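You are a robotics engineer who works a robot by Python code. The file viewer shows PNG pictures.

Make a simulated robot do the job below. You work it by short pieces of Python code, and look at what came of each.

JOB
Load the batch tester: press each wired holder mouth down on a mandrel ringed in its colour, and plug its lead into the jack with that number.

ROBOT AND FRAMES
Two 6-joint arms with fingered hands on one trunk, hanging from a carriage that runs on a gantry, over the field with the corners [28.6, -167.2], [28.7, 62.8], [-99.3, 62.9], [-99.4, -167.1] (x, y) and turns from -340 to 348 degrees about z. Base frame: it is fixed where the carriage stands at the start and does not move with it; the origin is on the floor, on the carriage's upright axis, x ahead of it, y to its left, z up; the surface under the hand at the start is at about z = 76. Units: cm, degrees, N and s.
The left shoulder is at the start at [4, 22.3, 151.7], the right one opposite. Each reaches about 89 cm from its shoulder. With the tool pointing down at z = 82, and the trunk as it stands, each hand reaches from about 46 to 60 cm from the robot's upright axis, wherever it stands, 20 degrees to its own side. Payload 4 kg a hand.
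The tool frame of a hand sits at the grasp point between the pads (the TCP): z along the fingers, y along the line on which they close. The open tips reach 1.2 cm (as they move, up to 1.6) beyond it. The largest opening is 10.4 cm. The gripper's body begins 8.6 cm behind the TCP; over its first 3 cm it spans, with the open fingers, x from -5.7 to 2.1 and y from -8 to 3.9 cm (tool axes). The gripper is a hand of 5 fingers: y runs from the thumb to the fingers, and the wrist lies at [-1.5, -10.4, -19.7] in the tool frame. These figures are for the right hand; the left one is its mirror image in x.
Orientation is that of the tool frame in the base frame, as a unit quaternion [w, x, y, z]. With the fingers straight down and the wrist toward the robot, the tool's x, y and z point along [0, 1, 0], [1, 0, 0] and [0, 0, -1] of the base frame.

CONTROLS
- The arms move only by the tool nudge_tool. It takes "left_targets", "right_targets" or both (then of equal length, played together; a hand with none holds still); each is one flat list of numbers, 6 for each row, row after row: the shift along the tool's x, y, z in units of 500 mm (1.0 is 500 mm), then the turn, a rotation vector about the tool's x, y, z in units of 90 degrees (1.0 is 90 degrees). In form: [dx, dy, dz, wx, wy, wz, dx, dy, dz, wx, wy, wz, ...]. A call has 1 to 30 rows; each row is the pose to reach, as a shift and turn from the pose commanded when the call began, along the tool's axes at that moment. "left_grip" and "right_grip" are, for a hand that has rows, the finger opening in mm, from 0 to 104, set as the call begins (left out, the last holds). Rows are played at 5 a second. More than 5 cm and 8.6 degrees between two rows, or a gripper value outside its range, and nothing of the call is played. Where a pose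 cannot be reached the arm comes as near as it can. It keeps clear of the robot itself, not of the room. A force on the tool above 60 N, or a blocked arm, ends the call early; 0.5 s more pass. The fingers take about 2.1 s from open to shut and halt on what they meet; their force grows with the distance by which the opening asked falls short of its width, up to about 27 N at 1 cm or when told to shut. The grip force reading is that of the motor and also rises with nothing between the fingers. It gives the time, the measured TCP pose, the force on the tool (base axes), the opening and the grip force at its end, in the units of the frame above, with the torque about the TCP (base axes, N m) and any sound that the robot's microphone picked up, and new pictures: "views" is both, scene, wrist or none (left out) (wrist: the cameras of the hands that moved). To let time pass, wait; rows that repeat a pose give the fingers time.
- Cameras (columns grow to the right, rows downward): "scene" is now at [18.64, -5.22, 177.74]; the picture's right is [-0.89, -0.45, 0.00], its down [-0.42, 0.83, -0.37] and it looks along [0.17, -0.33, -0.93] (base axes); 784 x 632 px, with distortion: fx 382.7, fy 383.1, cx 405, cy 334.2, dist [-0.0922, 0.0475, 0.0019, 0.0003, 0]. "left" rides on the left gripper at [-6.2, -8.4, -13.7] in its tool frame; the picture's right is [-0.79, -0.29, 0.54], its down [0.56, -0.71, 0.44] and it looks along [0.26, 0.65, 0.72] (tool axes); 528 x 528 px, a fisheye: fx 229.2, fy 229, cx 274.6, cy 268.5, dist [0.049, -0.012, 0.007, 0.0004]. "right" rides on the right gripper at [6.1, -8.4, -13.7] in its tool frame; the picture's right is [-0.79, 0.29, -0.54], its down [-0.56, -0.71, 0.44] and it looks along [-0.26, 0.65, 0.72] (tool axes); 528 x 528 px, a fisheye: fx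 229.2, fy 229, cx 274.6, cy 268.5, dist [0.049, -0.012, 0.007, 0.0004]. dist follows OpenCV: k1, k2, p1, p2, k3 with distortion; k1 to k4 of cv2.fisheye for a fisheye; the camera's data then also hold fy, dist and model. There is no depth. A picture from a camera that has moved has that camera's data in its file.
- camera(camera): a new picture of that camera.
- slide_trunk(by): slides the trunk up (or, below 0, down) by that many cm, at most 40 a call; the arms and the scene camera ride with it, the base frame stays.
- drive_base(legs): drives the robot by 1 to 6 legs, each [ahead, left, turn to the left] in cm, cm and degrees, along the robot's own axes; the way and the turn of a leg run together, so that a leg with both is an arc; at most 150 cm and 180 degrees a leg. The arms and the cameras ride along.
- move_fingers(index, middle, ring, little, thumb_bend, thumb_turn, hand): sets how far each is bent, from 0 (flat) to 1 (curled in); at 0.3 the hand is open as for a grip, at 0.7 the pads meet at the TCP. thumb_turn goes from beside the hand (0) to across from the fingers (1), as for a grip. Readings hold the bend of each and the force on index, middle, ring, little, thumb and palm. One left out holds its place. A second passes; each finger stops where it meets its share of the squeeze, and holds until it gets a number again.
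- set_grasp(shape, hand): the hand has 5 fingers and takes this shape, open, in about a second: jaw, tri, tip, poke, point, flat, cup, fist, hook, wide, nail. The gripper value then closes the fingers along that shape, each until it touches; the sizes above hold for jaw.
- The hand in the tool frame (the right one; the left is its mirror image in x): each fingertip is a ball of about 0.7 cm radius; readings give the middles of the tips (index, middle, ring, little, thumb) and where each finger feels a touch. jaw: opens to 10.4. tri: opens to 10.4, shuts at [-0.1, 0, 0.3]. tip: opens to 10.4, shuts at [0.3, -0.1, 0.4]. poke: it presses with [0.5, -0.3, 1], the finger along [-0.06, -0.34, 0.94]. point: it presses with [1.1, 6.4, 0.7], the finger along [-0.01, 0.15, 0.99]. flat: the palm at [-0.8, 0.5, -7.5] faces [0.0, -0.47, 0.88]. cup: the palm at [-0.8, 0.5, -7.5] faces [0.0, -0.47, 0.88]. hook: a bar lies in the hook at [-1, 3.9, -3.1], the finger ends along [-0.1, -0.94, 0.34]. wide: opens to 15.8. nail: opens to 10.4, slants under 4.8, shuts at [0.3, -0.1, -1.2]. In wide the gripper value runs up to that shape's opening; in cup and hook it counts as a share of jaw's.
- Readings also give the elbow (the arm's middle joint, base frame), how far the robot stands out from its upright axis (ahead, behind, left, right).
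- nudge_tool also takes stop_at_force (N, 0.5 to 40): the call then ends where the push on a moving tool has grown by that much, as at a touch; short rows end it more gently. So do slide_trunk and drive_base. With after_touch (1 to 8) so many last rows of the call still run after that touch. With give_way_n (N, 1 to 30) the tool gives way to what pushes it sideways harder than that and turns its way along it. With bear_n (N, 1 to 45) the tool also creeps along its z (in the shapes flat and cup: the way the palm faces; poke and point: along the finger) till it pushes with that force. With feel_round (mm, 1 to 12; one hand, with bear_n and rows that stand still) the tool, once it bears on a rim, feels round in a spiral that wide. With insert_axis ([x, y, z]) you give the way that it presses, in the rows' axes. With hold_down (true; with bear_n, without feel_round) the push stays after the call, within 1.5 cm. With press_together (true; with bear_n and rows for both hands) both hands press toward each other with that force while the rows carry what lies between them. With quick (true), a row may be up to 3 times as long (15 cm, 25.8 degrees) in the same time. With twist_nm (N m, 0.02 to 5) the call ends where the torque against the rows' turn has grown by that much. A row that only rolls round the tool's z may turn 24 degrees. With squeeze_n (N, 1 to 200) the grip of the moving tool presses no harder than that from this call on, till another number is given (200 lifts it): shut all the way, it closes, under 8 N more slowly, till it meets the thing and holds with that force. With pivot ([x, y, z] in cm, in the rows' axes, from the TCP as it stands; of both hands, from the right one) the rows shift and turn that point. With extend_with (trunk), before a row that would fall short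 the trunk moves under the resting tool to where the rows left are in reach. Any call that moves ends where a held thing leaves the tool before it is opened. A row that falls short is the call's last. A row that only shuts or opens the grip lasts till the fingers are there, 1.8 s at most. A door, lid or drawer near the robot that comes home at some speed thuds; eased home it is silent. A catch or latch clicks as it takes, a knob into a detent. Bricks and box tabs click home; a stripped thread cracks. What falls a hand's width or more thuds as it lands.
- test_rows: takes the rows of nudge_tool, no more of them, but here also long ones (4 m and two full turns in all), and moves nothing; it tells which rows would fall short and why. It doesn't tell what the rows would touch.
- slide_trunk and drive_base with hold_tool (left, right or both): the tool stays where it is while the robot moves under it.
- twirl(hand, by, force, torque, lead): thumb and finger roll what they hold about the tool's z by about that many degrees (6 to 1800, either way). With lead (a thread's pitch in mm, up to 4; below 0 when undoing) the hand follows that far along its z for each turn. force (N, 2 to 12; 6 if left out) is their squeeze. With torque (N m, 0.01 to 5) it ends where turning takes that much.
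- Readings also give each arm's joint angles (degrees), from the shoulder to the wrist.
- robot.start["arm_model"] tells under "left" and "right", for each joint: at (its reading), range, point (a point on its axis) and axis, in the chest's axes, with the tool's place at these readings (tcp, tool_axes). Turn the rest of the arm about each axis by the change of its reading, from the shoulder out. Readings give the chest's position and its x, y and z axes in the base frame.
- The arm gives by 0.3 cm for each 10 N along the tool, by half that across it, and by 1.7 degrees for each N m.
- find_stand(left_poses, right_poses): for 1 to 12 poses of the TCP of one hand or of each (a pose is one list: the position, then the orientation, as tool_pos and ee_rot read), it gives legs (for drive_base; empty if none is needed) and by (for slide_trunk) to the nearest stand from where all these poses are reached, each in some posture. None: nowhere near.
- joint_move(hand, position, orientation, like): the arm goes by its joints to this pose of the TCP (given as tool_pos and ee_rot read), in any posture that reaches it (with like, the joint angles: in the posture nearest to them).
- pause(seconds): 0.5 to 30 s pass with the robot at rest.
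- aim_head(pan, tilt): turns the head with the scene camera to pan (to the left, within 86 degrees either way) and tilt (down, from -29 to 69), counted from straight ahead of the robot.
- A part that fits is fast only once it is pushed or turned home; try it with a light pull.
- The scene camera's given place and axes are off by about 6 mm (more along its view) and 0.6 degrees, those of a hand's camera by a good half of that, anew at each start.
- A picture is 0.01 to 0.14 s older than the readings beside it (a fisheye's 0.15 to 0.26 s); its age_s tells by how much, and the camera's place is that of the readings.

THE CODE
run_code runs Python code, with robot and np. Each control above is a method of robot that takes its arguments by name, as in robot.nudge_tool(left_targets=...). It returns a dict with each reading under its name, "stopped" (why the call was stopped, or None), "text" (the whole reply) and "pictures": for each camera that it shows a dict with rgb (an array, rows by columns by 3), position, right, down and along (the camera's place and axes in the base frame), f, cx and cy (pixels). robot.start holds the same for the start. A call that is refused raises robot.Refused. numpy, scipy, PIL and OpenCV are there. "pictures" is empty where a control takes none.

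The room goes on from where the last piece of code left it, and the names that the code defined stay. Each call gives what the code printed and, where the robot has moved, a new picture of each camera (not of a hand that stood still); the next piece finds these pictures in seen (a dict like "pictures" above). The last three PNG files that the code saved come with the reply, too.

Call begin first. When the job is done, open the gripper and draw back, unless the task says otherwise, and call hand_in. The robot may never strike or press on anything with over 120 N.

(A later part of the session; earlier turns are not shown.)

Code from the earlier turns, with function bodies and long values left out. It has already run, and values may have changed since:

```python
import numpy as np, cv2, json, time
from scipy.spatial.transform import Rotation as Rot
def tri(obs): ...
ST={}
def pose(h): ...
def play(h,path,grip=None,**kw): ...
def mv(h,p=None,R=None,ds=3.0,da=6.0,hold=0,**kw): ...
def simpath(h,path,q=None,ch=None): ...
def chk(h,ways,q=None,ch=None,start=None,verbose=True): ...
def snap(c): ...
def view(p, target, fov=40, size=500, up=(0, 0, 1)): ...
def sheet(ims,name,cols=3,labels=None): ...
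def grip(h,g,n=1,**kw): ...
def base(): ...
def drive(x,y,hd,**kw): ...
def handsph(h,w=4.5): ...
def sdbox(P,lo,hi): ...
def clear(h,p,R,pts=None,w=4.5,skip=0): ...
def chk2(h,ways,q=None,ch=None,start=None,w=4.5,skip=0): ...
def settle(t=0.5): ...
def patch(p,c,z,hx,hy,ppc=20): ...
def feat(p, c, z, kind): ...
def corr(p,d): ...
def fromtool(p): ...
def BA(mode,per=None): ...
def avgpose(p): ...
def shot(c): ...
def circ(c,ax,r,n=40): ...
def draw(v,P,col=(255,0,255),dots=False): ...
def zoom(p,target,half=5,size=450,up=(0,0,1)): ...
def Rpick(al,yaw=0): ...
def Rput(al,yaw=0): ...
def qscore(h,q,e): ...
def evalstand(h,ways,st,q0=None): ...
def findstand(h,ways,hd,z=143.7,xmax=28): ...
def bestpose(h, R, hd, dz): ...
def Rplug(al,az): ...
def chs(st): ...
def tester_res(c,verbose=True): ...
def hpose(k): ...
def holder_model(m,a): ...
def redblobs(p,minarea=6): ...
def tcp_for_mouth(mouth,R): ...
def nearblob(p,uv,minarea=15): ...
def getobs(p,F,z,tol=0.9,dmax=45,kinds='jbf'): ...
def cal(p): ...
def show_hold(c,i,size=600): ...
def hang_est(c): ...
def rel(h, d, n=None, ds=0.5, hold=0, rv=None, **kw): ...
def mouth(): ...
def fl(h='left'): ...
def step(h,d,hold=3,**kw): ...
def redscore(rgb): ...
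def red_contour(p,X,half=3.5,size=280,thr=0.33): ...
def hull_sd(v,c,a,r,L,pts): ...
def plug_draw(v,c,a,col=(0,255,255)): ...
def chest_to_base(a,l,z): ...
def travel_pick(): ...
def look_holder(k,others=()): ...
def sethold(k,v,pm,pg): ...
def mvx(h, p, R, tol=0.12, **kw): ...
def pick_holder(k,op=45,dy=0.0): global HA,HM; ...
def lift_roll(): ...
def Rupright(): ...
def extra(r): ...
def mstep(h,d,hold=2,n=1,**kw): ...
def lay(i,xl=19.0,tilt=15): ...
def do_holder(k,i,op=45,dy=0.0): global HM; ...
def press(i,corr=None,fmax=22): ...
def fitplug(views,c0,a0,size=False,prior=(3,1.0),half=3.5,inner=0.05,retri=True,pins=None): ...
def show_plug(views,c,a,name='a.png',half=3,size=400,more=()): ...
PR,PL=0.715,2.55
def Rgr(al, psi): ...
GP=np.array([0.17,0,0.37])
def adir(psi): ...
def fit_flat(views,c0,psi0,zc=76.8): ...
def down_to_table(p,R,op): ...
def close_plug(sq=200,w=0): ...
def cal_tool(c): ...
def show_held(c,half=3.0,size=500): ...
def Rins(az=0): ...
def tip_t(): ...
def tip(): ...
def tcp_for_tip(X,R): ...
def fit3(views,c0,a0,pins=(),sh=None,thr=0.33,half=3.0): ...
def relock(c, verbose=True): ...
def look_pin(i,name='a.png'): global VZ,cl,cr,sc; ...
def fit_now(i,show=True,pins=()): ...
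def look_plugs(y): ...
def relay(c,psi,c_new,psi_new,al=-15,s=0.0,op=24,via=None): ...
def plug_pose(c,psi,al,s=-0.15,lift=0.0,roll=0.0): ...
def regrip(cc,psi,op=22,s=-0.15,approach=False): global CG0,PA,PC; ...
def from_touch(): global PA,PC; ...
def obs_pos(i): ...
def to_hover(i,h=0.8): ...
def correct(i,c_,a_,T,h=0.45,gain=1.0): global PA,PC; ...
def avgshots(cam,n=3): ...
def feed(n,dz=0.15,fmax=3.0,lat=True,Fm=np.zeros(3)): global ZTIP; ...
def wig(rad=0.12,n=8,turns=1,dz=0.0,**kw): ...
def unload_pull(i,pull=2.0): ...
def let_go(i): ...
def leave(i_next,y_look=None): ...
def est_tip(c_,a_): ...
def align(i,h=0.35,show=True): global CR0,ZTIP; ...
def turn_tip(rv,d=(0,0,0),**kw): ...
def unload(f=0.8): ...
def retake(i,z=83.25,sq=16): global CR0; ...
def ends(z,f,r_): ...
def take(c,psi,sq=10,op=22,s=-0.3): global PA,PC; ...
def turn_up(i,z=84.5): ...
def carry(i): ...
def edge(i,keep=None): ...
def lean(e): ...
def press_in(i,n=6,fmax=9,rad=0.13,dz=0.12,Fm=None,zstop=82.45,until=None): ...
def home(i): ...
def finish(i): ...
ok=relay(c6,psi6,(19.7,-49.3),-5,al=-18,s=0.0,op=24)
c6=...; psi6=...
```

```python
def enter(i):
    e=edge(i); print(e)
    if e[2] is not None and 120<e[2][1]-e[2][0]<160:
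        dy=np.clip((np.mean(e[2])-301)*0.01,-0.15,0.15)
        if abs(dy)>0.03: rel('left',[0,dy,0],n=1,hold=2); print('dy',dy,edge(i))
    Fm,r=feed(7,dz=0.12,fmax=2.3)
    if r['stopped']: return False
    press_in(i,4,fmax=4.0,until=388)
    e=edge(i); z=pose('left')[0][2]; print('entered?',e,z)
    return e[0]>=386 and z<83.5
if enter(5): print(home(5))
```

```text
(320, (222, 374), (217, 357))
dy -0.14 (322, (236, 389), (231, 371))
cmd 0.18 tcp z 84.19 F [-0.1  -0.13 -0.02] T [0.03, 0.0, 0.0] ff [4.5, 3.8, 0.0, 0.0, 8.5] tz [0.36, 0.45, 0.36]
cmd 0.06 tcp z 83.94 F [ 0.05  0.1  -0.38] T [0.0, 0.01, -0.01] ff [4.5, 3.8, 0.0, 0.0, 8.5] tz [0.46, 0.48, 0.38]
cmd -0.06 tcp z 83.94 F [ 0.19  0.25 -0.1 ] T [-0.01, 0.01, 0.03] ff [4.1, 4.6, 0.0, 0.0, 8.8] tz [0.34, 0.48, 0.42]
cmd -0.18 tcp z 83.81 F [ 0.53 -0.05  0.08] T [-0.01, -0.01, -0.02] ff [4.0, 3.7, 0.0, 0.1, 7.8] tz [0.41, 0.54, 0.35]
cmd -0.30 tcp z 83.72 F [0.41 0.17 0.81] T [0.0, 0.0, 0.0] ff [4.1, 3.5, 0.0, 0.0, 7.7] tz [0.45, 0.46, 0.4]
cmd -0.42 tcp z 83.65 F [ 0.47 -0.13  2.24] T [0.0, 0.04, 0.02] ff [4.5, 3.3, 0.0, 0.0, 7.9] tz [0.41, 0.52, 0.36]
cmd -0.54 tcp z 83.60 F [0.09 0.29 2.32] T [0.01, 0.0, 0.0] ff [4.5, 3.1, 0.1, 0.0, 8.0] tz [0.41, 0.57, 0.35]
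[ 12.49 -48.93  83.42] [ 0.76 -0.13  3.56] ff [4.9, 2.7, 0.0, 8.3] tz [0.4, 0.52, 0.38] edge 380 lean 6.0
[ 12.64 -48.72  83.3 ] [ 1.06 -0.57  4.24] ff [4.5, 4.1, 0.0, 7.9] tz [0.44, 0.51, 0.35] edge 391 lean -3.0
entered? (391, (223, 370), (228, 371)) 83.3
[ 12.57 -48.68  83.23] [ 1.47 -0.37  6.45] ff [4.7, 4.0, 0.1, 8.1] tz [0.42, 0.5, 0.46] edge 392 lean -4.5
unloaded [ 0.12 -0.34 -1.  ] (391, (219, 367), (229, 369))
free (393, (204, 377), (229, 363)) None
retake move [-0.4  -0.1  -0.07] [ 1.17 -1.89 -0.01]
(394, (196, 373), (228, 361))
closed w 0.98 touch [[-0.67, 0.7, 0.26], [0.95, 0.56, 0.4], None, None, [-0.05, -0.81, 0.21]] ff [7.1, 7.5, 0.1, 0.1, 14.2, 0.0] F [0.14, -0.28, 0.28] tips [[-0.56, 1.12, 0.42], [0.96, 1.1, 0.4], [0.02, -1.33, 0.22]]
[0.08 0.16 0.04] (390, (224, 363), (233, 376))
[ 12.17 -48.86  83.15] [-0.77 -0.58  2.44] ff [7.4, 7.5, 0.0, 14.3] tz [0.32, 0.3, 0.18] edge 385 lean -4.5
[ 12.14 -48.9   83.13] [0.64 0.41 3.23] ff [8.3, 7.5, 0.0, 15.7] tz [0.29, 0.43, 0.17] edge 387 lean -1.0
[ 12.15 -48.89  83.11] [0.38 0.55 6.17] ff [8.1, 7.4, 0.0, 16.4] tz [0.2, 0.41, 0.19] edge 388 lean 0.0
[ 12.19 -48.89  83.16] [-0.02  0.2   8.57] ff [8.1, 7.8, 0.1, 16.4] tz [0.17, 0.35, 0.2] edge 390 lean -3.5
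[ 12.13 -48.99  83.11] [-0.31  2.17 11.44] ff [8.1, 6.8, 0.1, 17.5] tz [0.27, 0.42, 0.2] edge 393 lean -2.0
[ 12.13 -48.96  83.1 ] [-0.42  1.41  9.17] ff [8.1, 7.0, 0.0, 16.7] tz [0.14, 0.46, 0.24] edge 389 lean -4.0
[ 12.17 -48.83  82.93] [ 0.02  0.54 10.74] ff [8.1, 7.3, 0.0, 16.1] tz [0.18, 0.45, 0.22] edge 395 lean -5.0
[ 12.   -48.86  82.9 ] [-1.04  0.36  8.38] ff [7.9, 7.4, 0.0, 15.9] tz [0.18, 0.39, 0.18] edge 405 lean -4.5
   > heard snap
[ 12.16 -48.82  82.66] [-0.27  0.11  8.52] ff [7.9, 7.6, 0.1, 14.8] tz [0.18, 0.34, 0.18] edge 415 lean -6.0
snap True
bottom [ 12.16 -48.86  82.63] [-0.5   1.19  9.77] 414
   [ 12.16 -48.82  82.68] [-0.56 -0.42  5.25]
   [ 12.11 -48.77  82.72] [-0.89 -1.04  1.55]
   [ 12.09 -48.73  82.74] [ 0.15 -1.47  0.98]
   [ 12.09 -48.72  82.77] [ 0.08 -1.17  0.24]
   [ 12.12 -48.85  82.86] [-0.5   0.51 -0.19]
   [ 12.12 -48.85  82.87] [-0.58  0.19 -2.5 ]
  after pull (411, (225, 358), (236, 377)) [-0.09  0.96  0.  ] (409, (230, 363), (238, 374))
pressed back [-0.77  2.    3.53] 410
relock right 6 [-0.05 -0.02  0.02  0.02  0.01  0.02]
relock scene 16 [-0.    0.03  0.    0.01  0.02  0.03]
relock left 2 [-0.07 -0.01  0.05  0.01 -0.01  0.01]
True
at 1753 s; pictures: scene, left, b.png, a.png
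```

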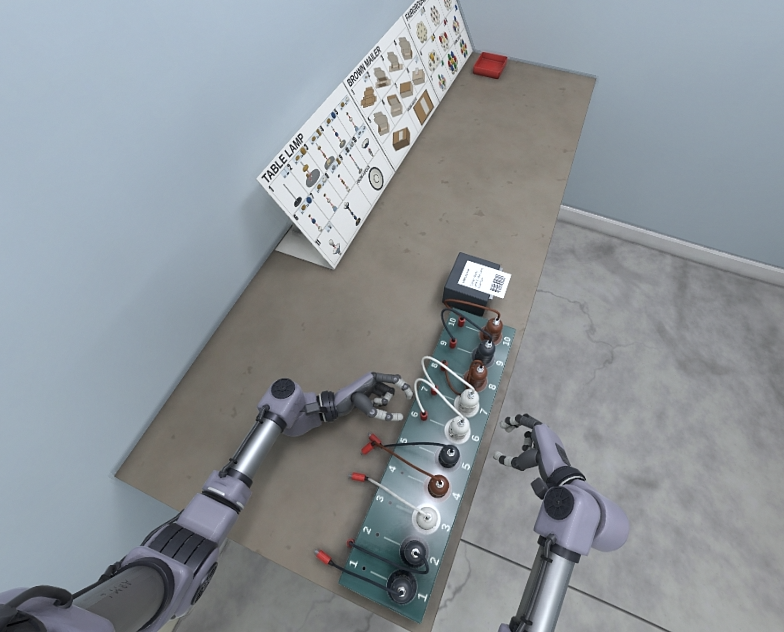

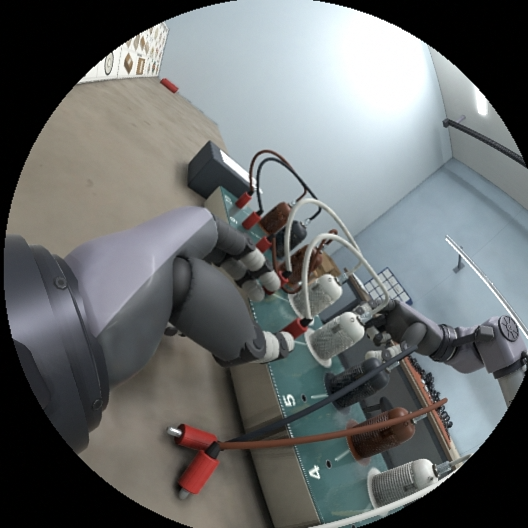

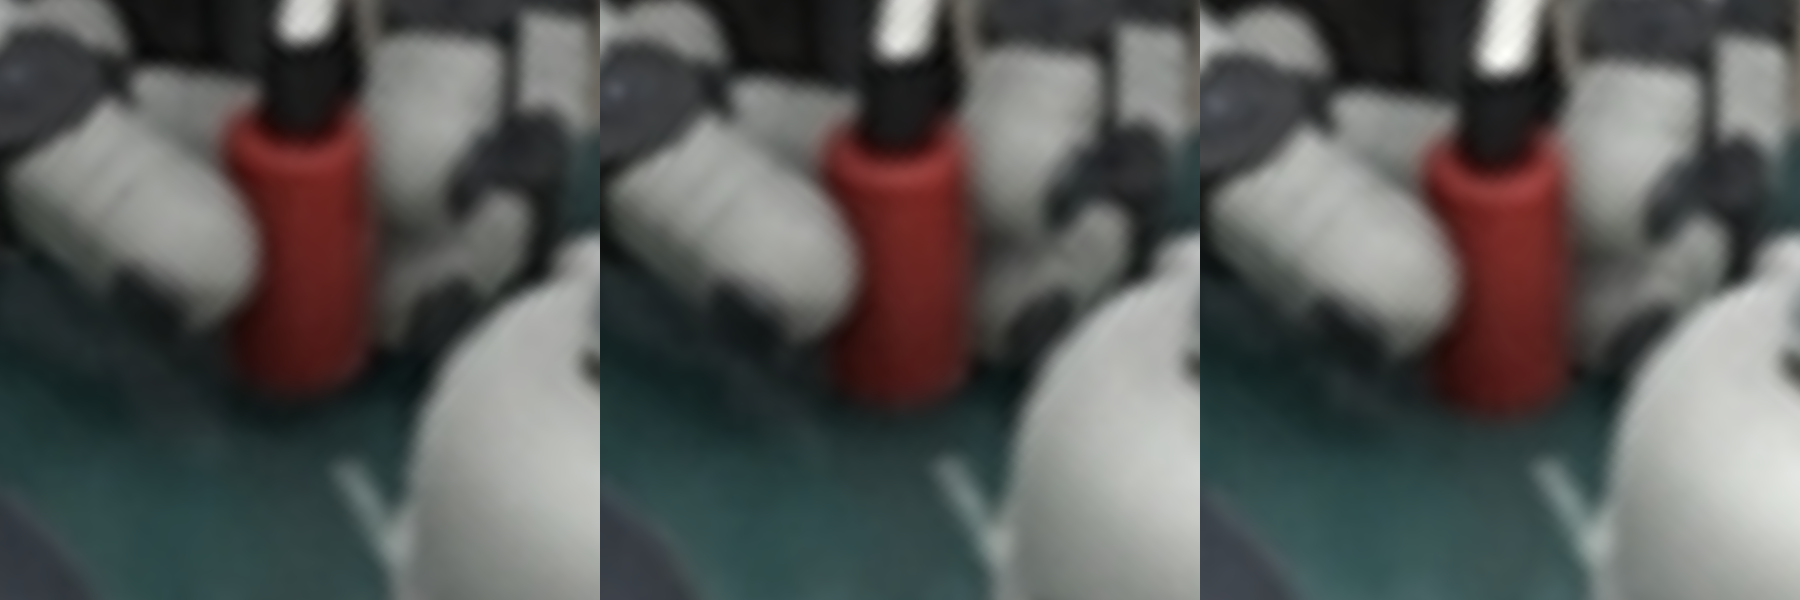

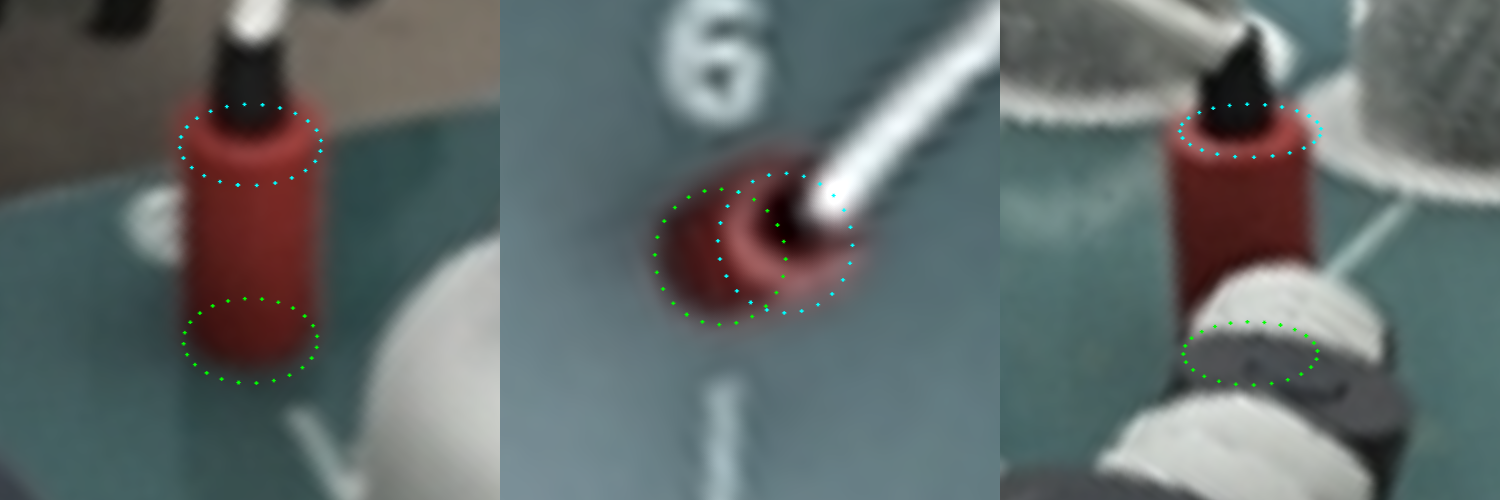

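```python
if leave(4):
    Vs=look_plugs(-39)
    Z=[zoom(v,[19.5,-40,77],6,700) for v in Vs]
    mv('left',[31,-40,83],Rpick(45),hold=1); settle(); V3=relock(shot('left'),False); Z.append(zoom(V3,[19.5,-40,77],6,700))
    sheet(Z,'b.png',3)
```

```text
base [ -8.    1.1 -89.8]
at 1774 s; pictures: scene, right, left
```

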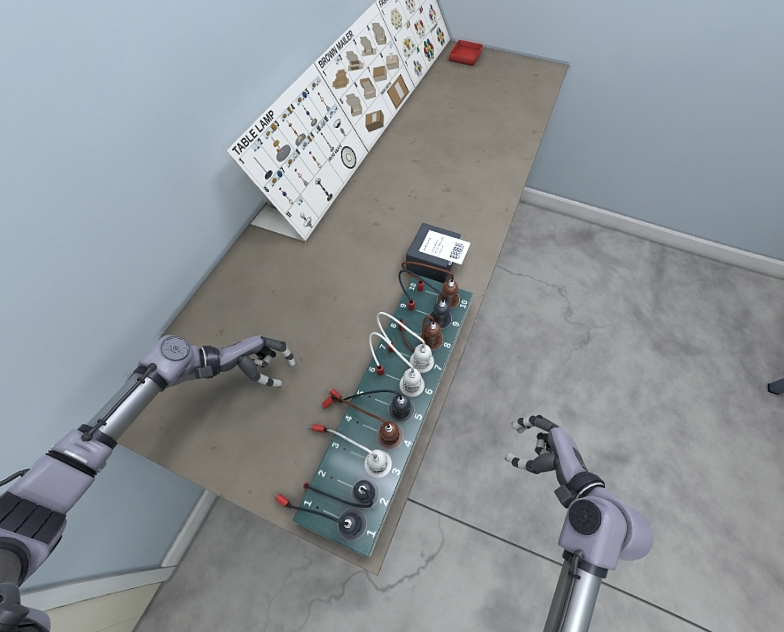

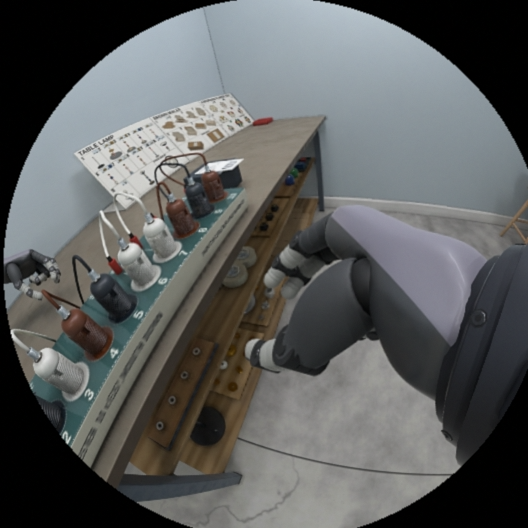

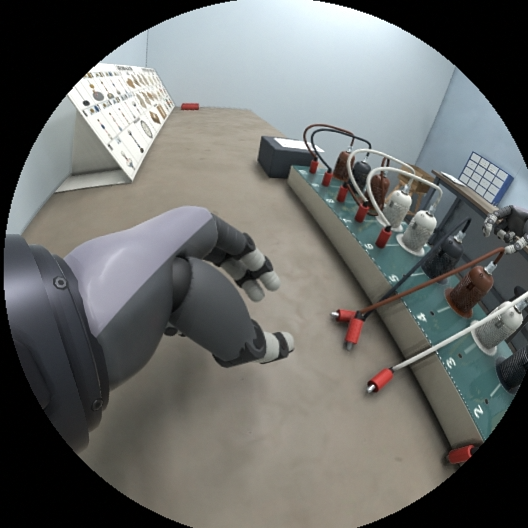

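```python
sheet(Z[1:],'c.png',2); sheet([Z[0],zoom(relock(shot('scene')),[19.5,-40,77],6,700)],'d.png',2)
```

```text
relock scene 17 [-0.05  0.05  0.03  0.03  0.04  0.02]
at 1774 s; pictures: c.png, d.png
```

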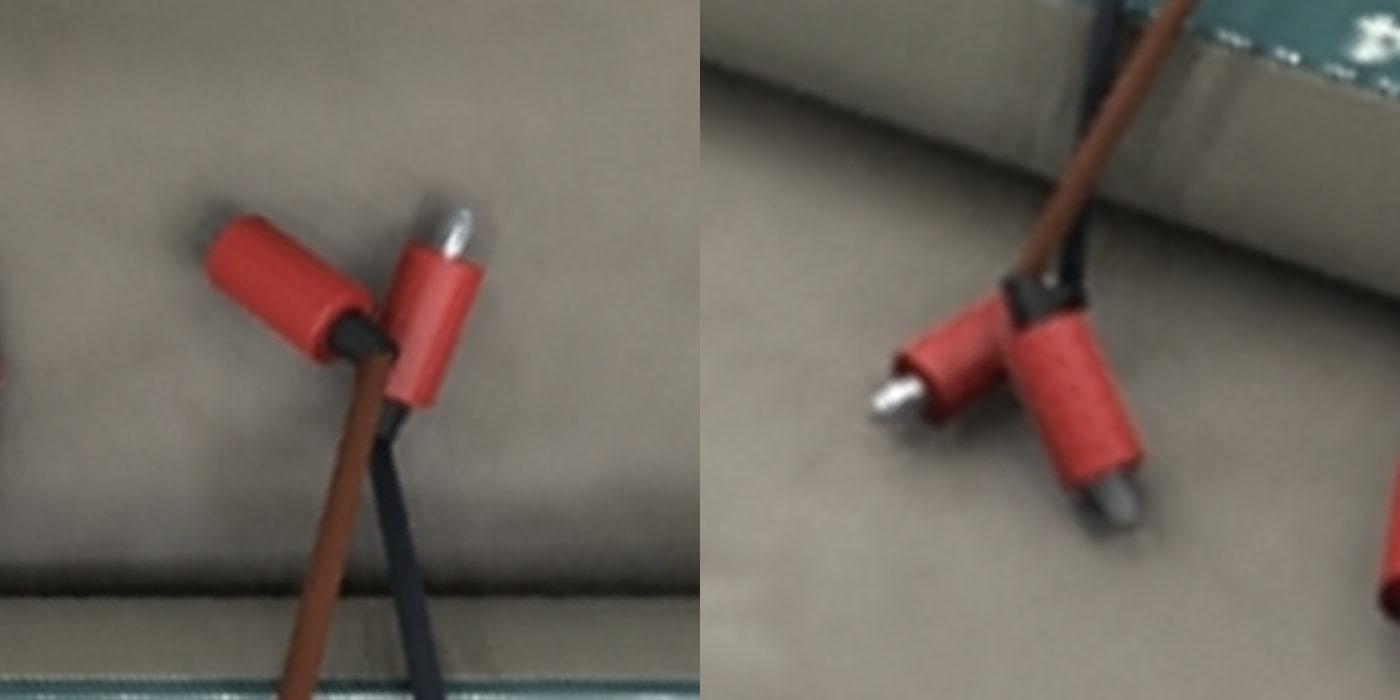

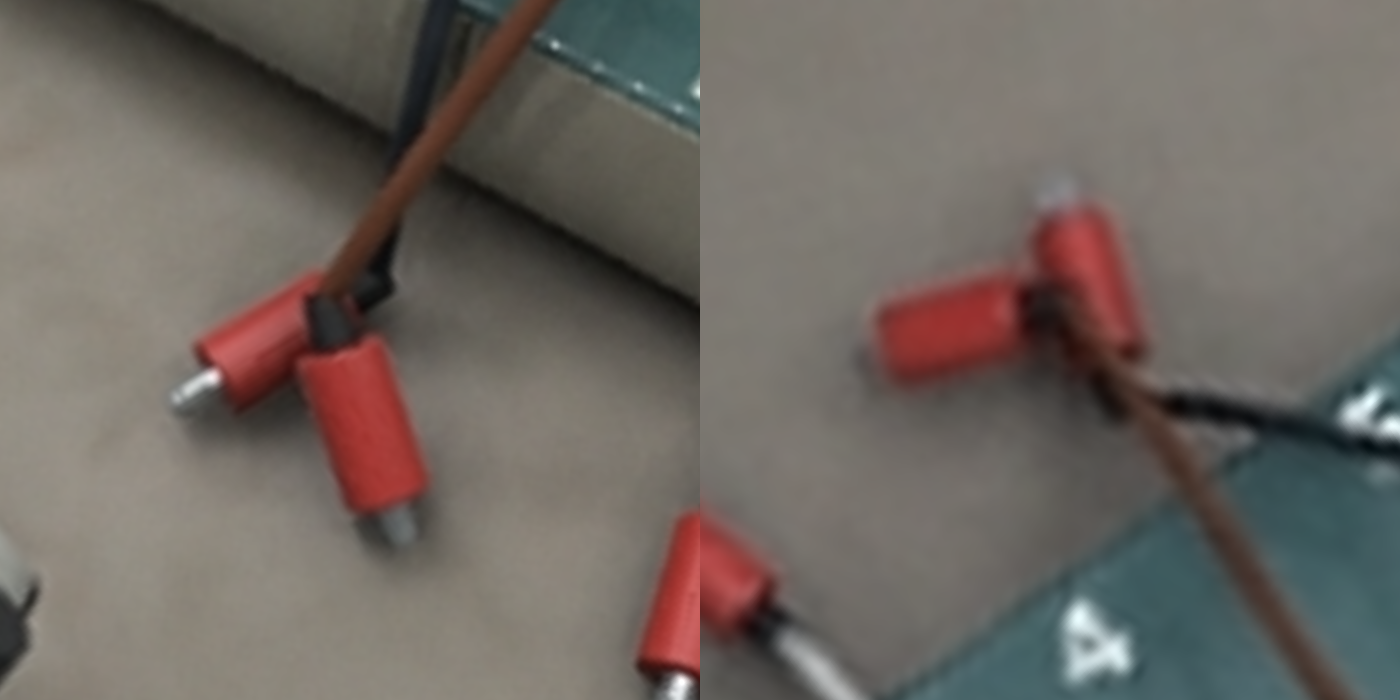

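```python
F4,e=tri([(Z[1],(232,240)),(Z[2],(405,468)),(Z[0],(388,498))]); print(F4,e)
B4,e=tri([(Z[1],(343,328)),(Z[2],(348,325)),(Z[0],(343,355))]); print(B4,e)
F5,e=tri([(Z[1],(448,255)),(Z[2],(222,388)),(Z[0],(222,378))]); print(F5,e)
print(ends(Z[1],(448,255),(398,398)))
a4=(F4-B4)/np.linalg.norm(F4-B4); c4=(F4+B4)/2; psi4=np.degrees(np.arctan2(a4[1],a4[0])); t4=np.degrees(np.arcsin(-a4[2])); print(c4,psi4,t4,np.linalg.norm(F4-B4))
R4=Rgr(-t4,psi4); p4=c4+0.35*a4-R4@GP+[0,0,0.12]
chk2('left',[([27,-38,90],Rgr(-20,20)),(p4+[0,0,6],R4),(p4,R4)])
for nm,t in(('index',[-0.7,1.75,0.35]),('middle',[1.0,1.75,0.35]),('thumb',[0,-1.8,0.3])):
    X=p4+R4@t; c5,ps5,_=ends(Z[1],(448,255),(398,398)); d=X-c5; al=d@adir(ps5); rr=np.linalg.norm(d-al*adir(ps5))
    print(nm,X,'gap to 5 %.2f'%(np.hypot(max(abs(al)-PL/2,0),max(rr-PR,0))-0.75),'gap pin %.2f'%(np.hypot(max(al-2.05,0),rr)-0.22-0.75),'table %.2f'%(X[2]-0.75-76.05))
```

```text
[ 21.38 -38.    76.99] [array([ 0.3, -0.3]), array([0.7, 0.1]), array([-0.2, -0.3])]
[ 19.98 -39.82  78.04] [array([-3.8, -1.1]), array([-2. ,  3.7]), array([-0.3, -6.1])]
[ 21.08 -41.64  76.73] [array([-2.8,  2. ]), array([-0.9,  0.2]), array([-2.6, -0. ])]
(array([ 19.88, -41.26,  76.8 ]), np.float64(-18.95706125924016), np.float64(2.6181035559038217))
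[ 20.68 -38.91  77.52] 52.37614992270121 24.50239995466625 2.5324696716073207
left [ 27. -38.  90.] err 0.02 sig 4.9 rollmin 34 q [-25.  34. 125.  19. -55.  48.] clear table 6.3
left [ 20.87 -38.66  83.9 ] err 0.00 sig 7.3 rollmin -4 q [-20.  -4. 113. -23. -53.  65.] clear tester 3.4
left [ 20.87 -38.66  77.9 ] err 0.00 sig 6.7 rollmin -4 q [-19.  -3. 101. -26. -43.  72.] clear table 0.4
index [ 21.78 -40.35  77.87] gap to 5 0.39 gap pin 0.86 table 1.07
middle [ 22.73 -39.12  77.17] gap to 5 1.62 gap pin 2.00 table 0.37
thumb [ 19.37 -37.66  77.63] gap to 5 1.91 gap pin 2.37 table 0.83
at 1774 s; pictures: none, as the robot has not moved
```

```python
p4=c4+0.25*a4-R4@GP+[0,0,0.0]
r=mv('left',[27,-38,90],Rgr(-20,20),grip=22)
r=mv('left',p4+[1,0,6],R4,ds=1.5,stop_at_force=5)
r=mv('left',p4+[0,0,2.0],R4,ds=1.0,hold=1,stop_at_force=4); settle()
cl=relock(shot('left')); cT=cal_tool(cl); d=p4-cT[0]; print(d)
r=rel('left',d,rv=np.degrees(Rot.from_matrix(R4@cT[1].T).as_rotvec()),ds=0.25,hold=2,stop_at_force=2.5); print(r.get('left_touch'),r.get('left_mean force'))
cl=shot('left'); v=zoom(cl,c4,3,500); plug_draw(v,c4,a4); sheet([v],'a.png',1)
```

```text
[ 0.18 -0.04 -1.96]
None [-0.14, -0.5, 0.18]
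at 1784 s; pictures: scene, left, a.png
```

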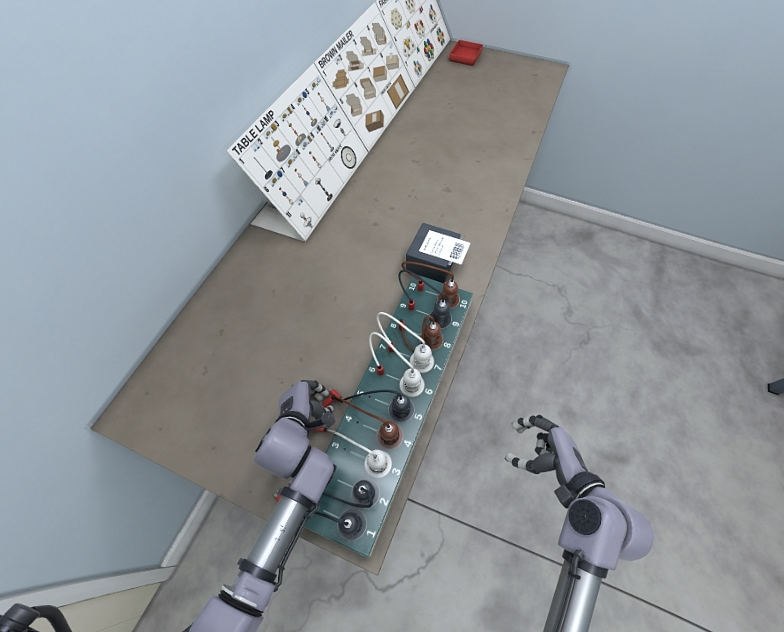

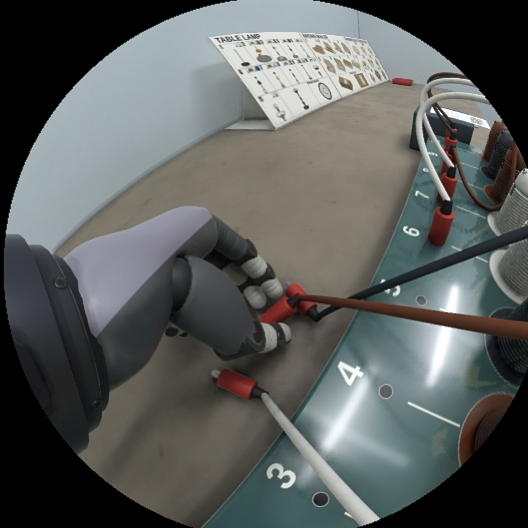

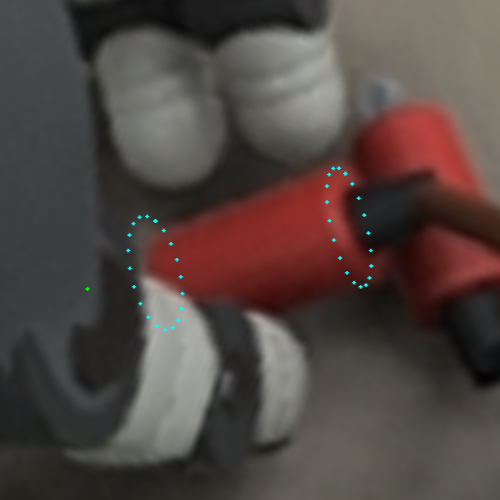

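```python
if close_plug(8):
    PCt=R4.T@(c4-p4)
    r=rel('left',[0,0.3,1.2],ds=0.4,hold=1,stop_at_force=4)
    R1=Rgr(-2,-4); p1=np.array([19.8,-37.1,76.8])-R1@PCt
    r=mv('left',p1+[0,0,2.0],R1,ds=0.4,da=4,hold=1,stop_at_force=4); settle()
    cl=relock(shot('left')); cT=cal_tool(cl); d=p1-cT[0]; print(d,r.get('left_touch'))
    r=rel('left',d+[0,0,0.3],ds=0.3,hold=2,stop_at_force=3)
    for k in range(5):
        Fm,r=mstep('left',[0,0,-0.12])
        if Fm[2]>0.8: break
    print(Fm,pose('left')[0]-p1)
    mstep('left',[0,0,0.08])
    grip('left',22,5); r=rel('left',[0.5,0,3],ds=0.6); r=rel('left',[3,0,3],ds=1,hold=1)
    Vs=look_plugs(-39)
    sheet([zoom(v,[19.5,-39,77],7,600) for v in Vs],'a.png',2)
```

```text
closed w 0.67 touch [[-0.57, 0.59, 0.62], [0.95, 0.54, 0.58], None, None, [-0.05, -0.81, 0.45]] ff [4.5, 3.1, 0.1, 0.0, 7.4, 0.0] F [0.18, -0.16, 0.2] tips [[-0.65, 0.99, 0.49], [0.99, 1.06, 0.33], [0.11, -1.32, 0.27]]
relock left 3 [ 0.   -0.05 -0.04  0.03  0.01  0.02]
[ 0.01 -0.11 -2.07] [[-0.62, 0.45, 0.69], [0.97, 0.59, 0.56], None, None, [-0.04, -0.79, 0.54]]
[-1.58  0.55  4.76] [-0.12 -0.08  0.3 ]
at 1804 s; pictures: scene, left, a.png
```

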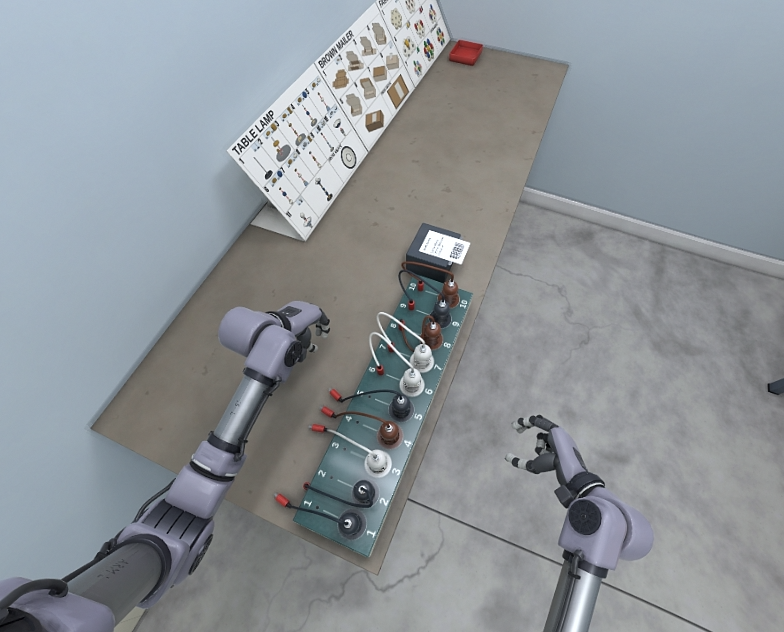

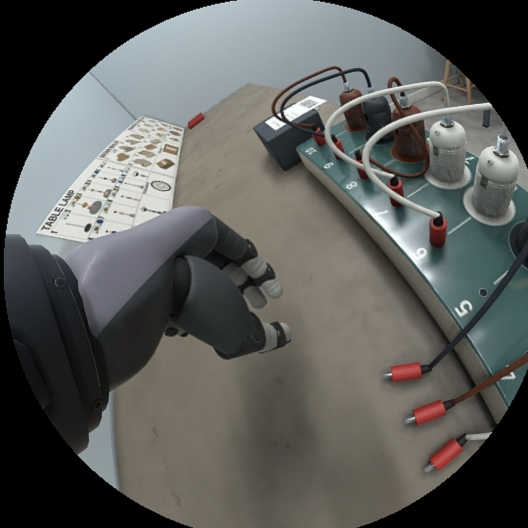

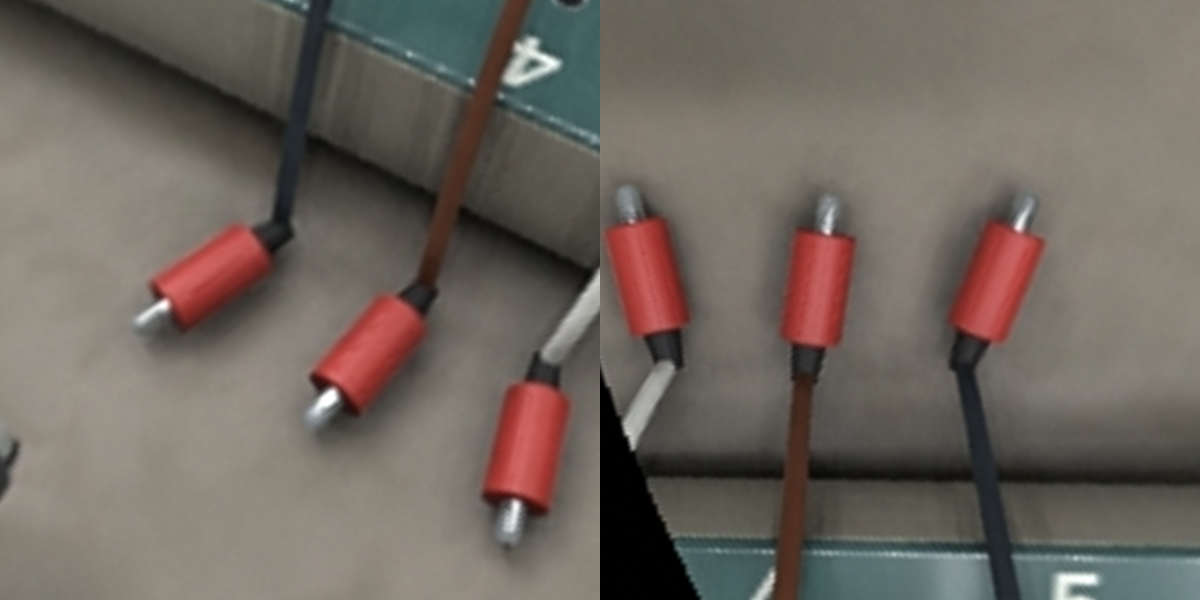

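```python
c5,psi5,e=fit_flat(Vs,(19.9,-41.3),-19); print(c5,psi5,e)
if e<0.08 and np.linalg.norm(c5[:2]-[19.9,-41.3])<0.4 and abs(psi5+19)<6:
    if take(c5,psi5): print(carry(4))
```

```text
[ 19.9 -41.2  76.8] -21.52596314016573 0.0193668374743319
table touch dz -0.04 [-0.24 -0.03  1.73] [None, None, None, None, [-0.43, -2.18, 1.18]]
closed w 0.51 touch [[-0.48, 0.38, 0.54], [0.96, 0.46, 0.55], None, None, [0.03, -1.15, 0.51]] ff [7.0, 3.9, 0.0, 0.1, 12.7, 0.0] F [-0.11, 0.6, 2.7] tips [[-0.64, 0.83, 0.52], [1.08, 0.98, 0.4], [-0.04, -1.48, 0.36]]
lifted [[-0.52, 0.42, 0.51], [1.01, 0.49, 0.47], None, None, [0.01, -0.97, 0.49]] [6.6, 3.8, 0.1, 0.0, 10.3, 0.0]
hover [-0.14 -0.03  0.71] [[-0.61, 0.46, 0.47], [0.97, 0.46, 0.57], None, None, [0.07, -1.04, 0.46]] [8.1, 2.6, 0.0, 0.0, 10.4, 0.0]
relock right 6 [-0.11  0.02 -0.12 -0.01 -0.    0.03]
relock scene 16 [-0.02  0.05  0.    0.04  0.01  0.02]
centre [ 11.6  -42.55  83.97] axis [ 0.07 -0.09 -0.99] tip-jack [-0.02 -0.12  0.74] sd [0.06 0.04 0.06 0.05 0.03] shifts [ 0.   -0.01 -0.    0.02  0.03  0.04] in tool [ 0.5  -0.24  0.64] [1.   0.07 0.01]
tip est [-0.35 -0.02  0.72] axis [ 0.02 -0.06 -1.  ] move [ 0.35  0.02 -0.27]
relock right 6 [-0.11  0.02 -0.12 -0.01 -0.    0.02]
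relock scene 16 [-0.02  0.05 -0.    0.04  0.01  0.02]
centre [ 11.95 -42.6   83.56] axis [ 0.15 -0.14 -0.98] tip-jack [ 0.52 -0.26  0.36] sd [0.06 0.04 0.06 0.04 0.03] shifts [ 0.   -0.   -0.    0.    0.03  0.02] in tool [ 0.49 -0.05  0.67] [ 0.99  0.12 -0.07]
tip est [-0.01 -0.11  0.31] axis [ 0.05 -0.1  -0.99] move [ 0.01  0.11 -0.01]
True
at 1835 s; pictures: scene, right, left, a.png
```

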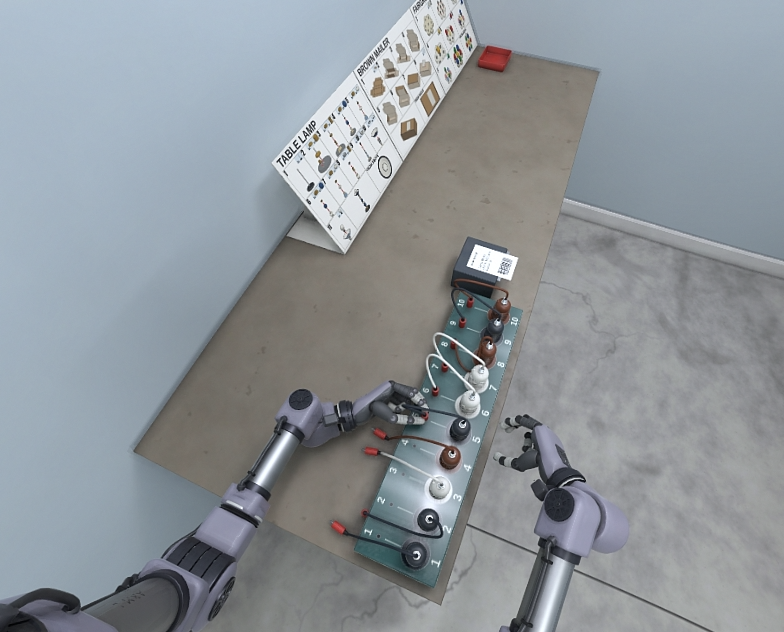

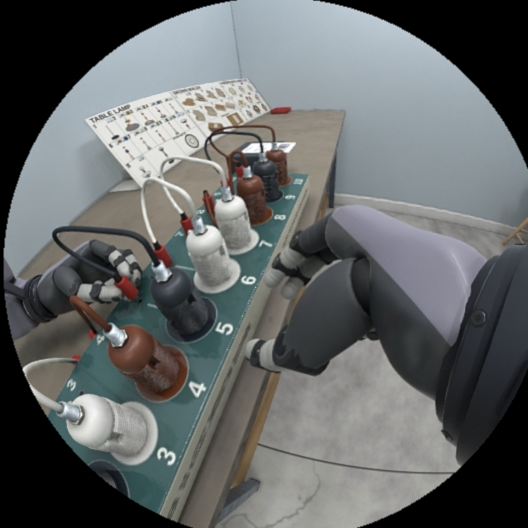

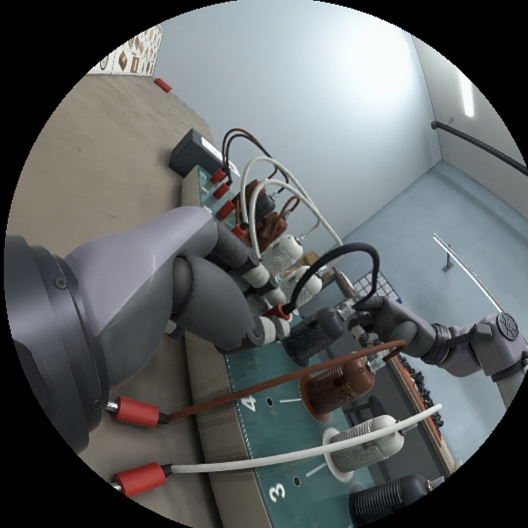

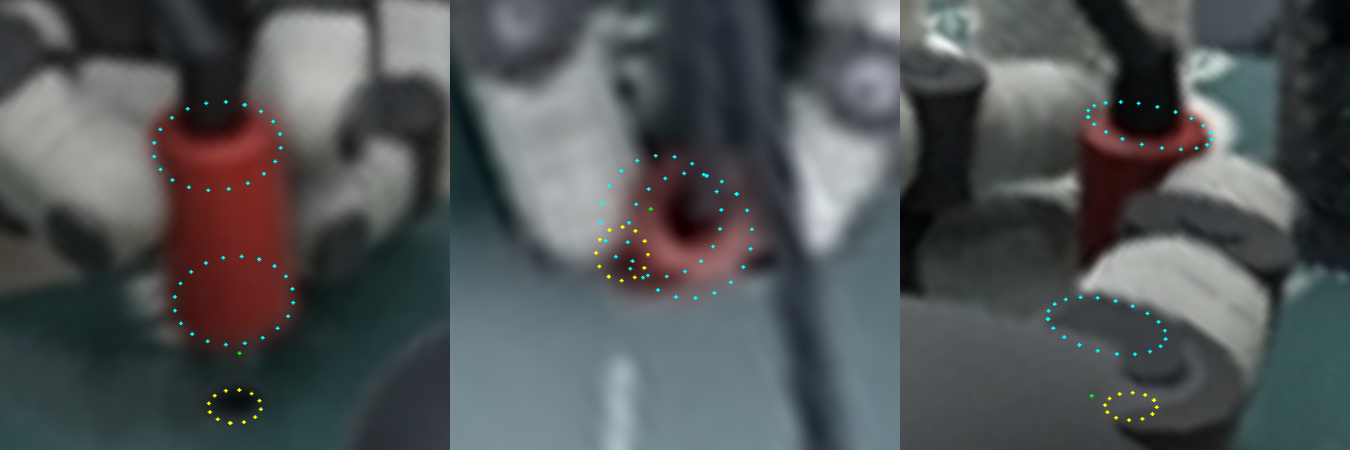

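```python
r=turn_tip([4.0,0,0],[0,0,0],stop_at_force=3)
ok=enter(4); print(ok)
```

```text
(316, (214, 361), (218, 359))
dy -0.125 (321, (224, 372), (227, 371))
cmd 0.18 tcp z 84.05 F [-0.05 -0.06  0.09] T [0.01, 0.0, -0.02] ff [7.2, 3.7, 0.0, 0.0, 10.5] tz [0.49, 0.48, 0.42]
cmd 0.06 tcp z 84.06 F [ 0.12  0.27 -0.45] T [0.02, -0.04, 0.0] ff [7.3, 3.6, 0.0, 0.0, 10.6] tz [0.52, 0.47, 0.5]
cmd -0.06 tcp z 83.69 F [ 0.22  0.04 -0.32] T [-0.03, 0.04, 0.0] ff [7.3, 3.4, 0.1, 0.1, 10.5] tz [0.51, 0.44, 0.47]
cmd -0.18 tcp z 83.74 F [ 0.21  0.08 -0.44] T [0.0, -0.02, -0.01] ff [7.3, 3.6, 0.0, 0.0, 10.5] tz [0.52, 0.51, 0.48]
cmd -0.30 tcp z 83.64 F [0.55 0.16 0.47] T [0.01, -0.03, -0.01] ff [7.2, 3.5, 0.0, 0.1, 10.5] tz [0.5, 0.45, 0.48]
cmd -0.42 tcp z 83.54 F [0.51 0.13 2.49] T [-0.01, 0.02, 0.0] ff [7.3, 3.0, 0.1, 0.0, 10.2] tz [0.54, 0.48, 0.43]
[ 12.68 -42.97  83.31] [ 0.46 -0.19  3.05] ff [7.0, 2.8, 0.0, 10.5] tz [0.63, 0.68, 0.65] edge 385 lean 3.0
[ 12.77 -43.13  83.35] [ 1.03 -0.56  2.81] ff [6.8, 3.6, 0.1, 10.1] tz [0.59, 0.58, 0.61] edge 392 lean 2.5
[ 12.6  -42.98  83.23] [ 0.68 -0.4   3.13] ff [7.6, 2.8, 0.1, 10.1] tz [0.55, 0.64, 0.49] edge 394 lean -1.5
entered? (395, (228, 372), (230, 373)) 83.23
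True
at 1851 s; pictures: scene, left, b.png
```

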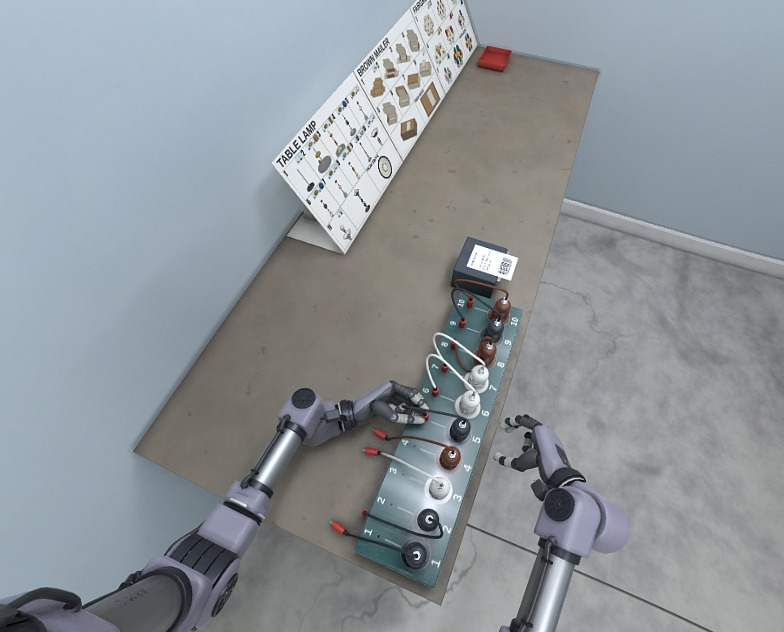

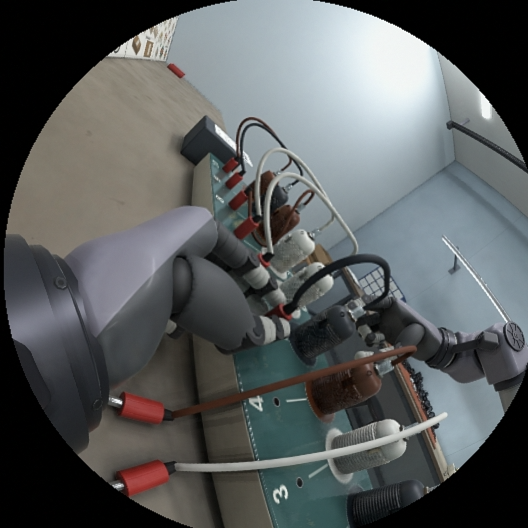

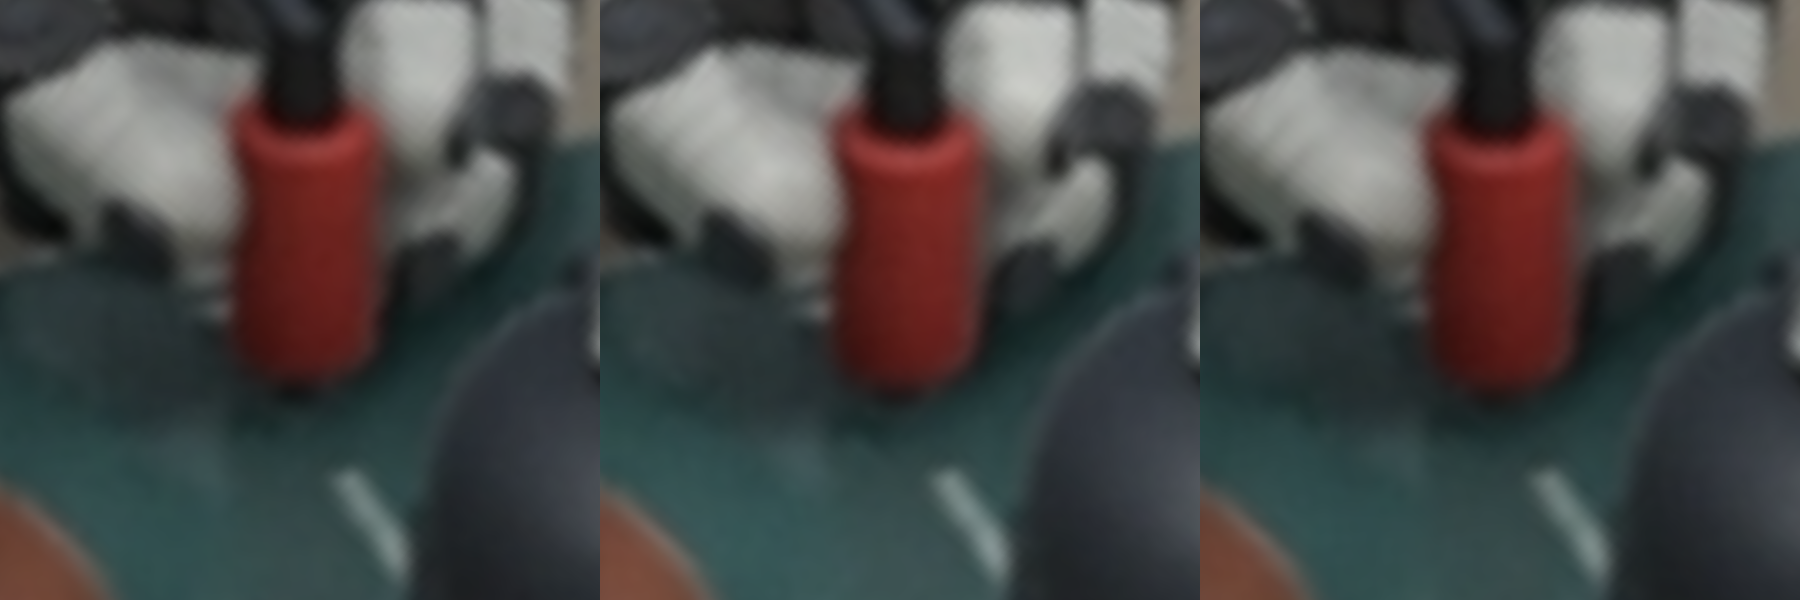

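```python
print(home(4))
```

```text
[ 12.79 -43.08  83.23] [ 0.25 -0.99  5.15] ff [7.3, 2.8, 0.0, 9.5] tz [0.61, 0.51, 0.45] edge 397 lean -4.5
unloaded [ 0.31 -1.06  0.85] (397, (211, 355), (227, 367))
free (393, (238, 403), (238, 374)) None
retake move [-0.47  0.12  0.03] [-2.83 -2.08 -0.2 ]
(394, (238, 403), (239, 373))
closed w 1.04 touch [[-0.68, 0.91, 0.36], [1.03, 0.71, 0.41], None, None, [0.04, -0.67, 0.3]] ff [7.0, 7.9, 0.0, 0.0, 14.6, 0.0] F [0.14, -0.37, -0.09] tips [[-0.72, 1.2, 0.38], [1.01, 1.23, 0.37], [0.03, -1.15, 0.23]]
[-0.19 -0.36 -0.14] (392, (235, 375), (235, 377))
[ 12.29 -42.77  83.16] [-0.76 -1.61  2.65] ff [7.0, 8.5, 0.0, 14.3] tz [0.31, 0.44, 0.23] edge 392 lean -3.0
[ 12.2  -42.86  83.13] [-0.44 -0.89  4.35] ff [6.9, 7.7, 0.1, 14.2] tz [0.29, 0.29, 0.34] edge 395 lean 5.5
[ 12.2  -42.82  83.1 ] [-0.05 -1.57  8.08] ff [7.1, 8.6, 0.0, 15.2] tz [0.27, 0.48, 0.35] edge 398 lean 3.5
[ 12.23 -42.83  83.03] [-0.79 -1.01  7.58] ff [7.3, 8.2, 0.1, 14.8] tz [0.28, 0.3, 0.35] edge 402 lean 0.5
[ 12.16 -42.86  82.99] [ 0.15  0.4  10.26] ff [7.3, 7.7, 0.1, 15.5] tz [0.39, 0.3, 0.32] edge 409 lean 2.0
   > heard snap
[ 12.1  -42.85  82.77] [ 0.08 -0.03  7.06] ff [7.5, 7.0, 0.0, 14.8] tz [0.4, 0.43, 0.31] edge 424 lean 0.5
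snap True
bottom [ 12.06 -42.84  82.76] [ 1.13 -0.73  7.47] 428
bottom [ 12.1  -42.86  82.7 ] [0.27 0.46 8.7 ] 427
bottom [ 12.09 -42.91  82.65] [ 0.05  1.46 12.13] 427
   [ 12.1  -42.82  82.72] [-0.06 -1.33  5.23]
   [ 12.15 -42.85  82.76] [-0.23 -1.73  2.72]
   [ 12.12 -42.75  82.66] [-0.54 -2.11  0.97]
   [ 12.12 -42.78  82.7 ] [-0.59  0.58 -0.19]
   [ 12.14 -42.78  82.71] [-1.75  0.29 -0.28]
   [ 12.12 -42.83  82.81] [-0.37  1.38 -0.36]
   [ 12.14 -42.81  82.85] [-1.38  0.29 -2.67]
  after pull (416, (234, 366), (239, 379)) [-0.96 -0.36 -0.01] (419, (234, 370), (234, 374))
pressed back [-1.32  0.04  5.58] 423
relock right 6 [-0.05  0.01 -0.06 -0.01  0.01  0.04]
relock scene 17 [-0.02  0.05  0.    0.04  0.01  0.03]
relock left 2 [-0.02 -0.03 -0.03 -0.   -0.    0.  ]
True
at 1905 s; pictures: scene, left, b.png, a.png
```

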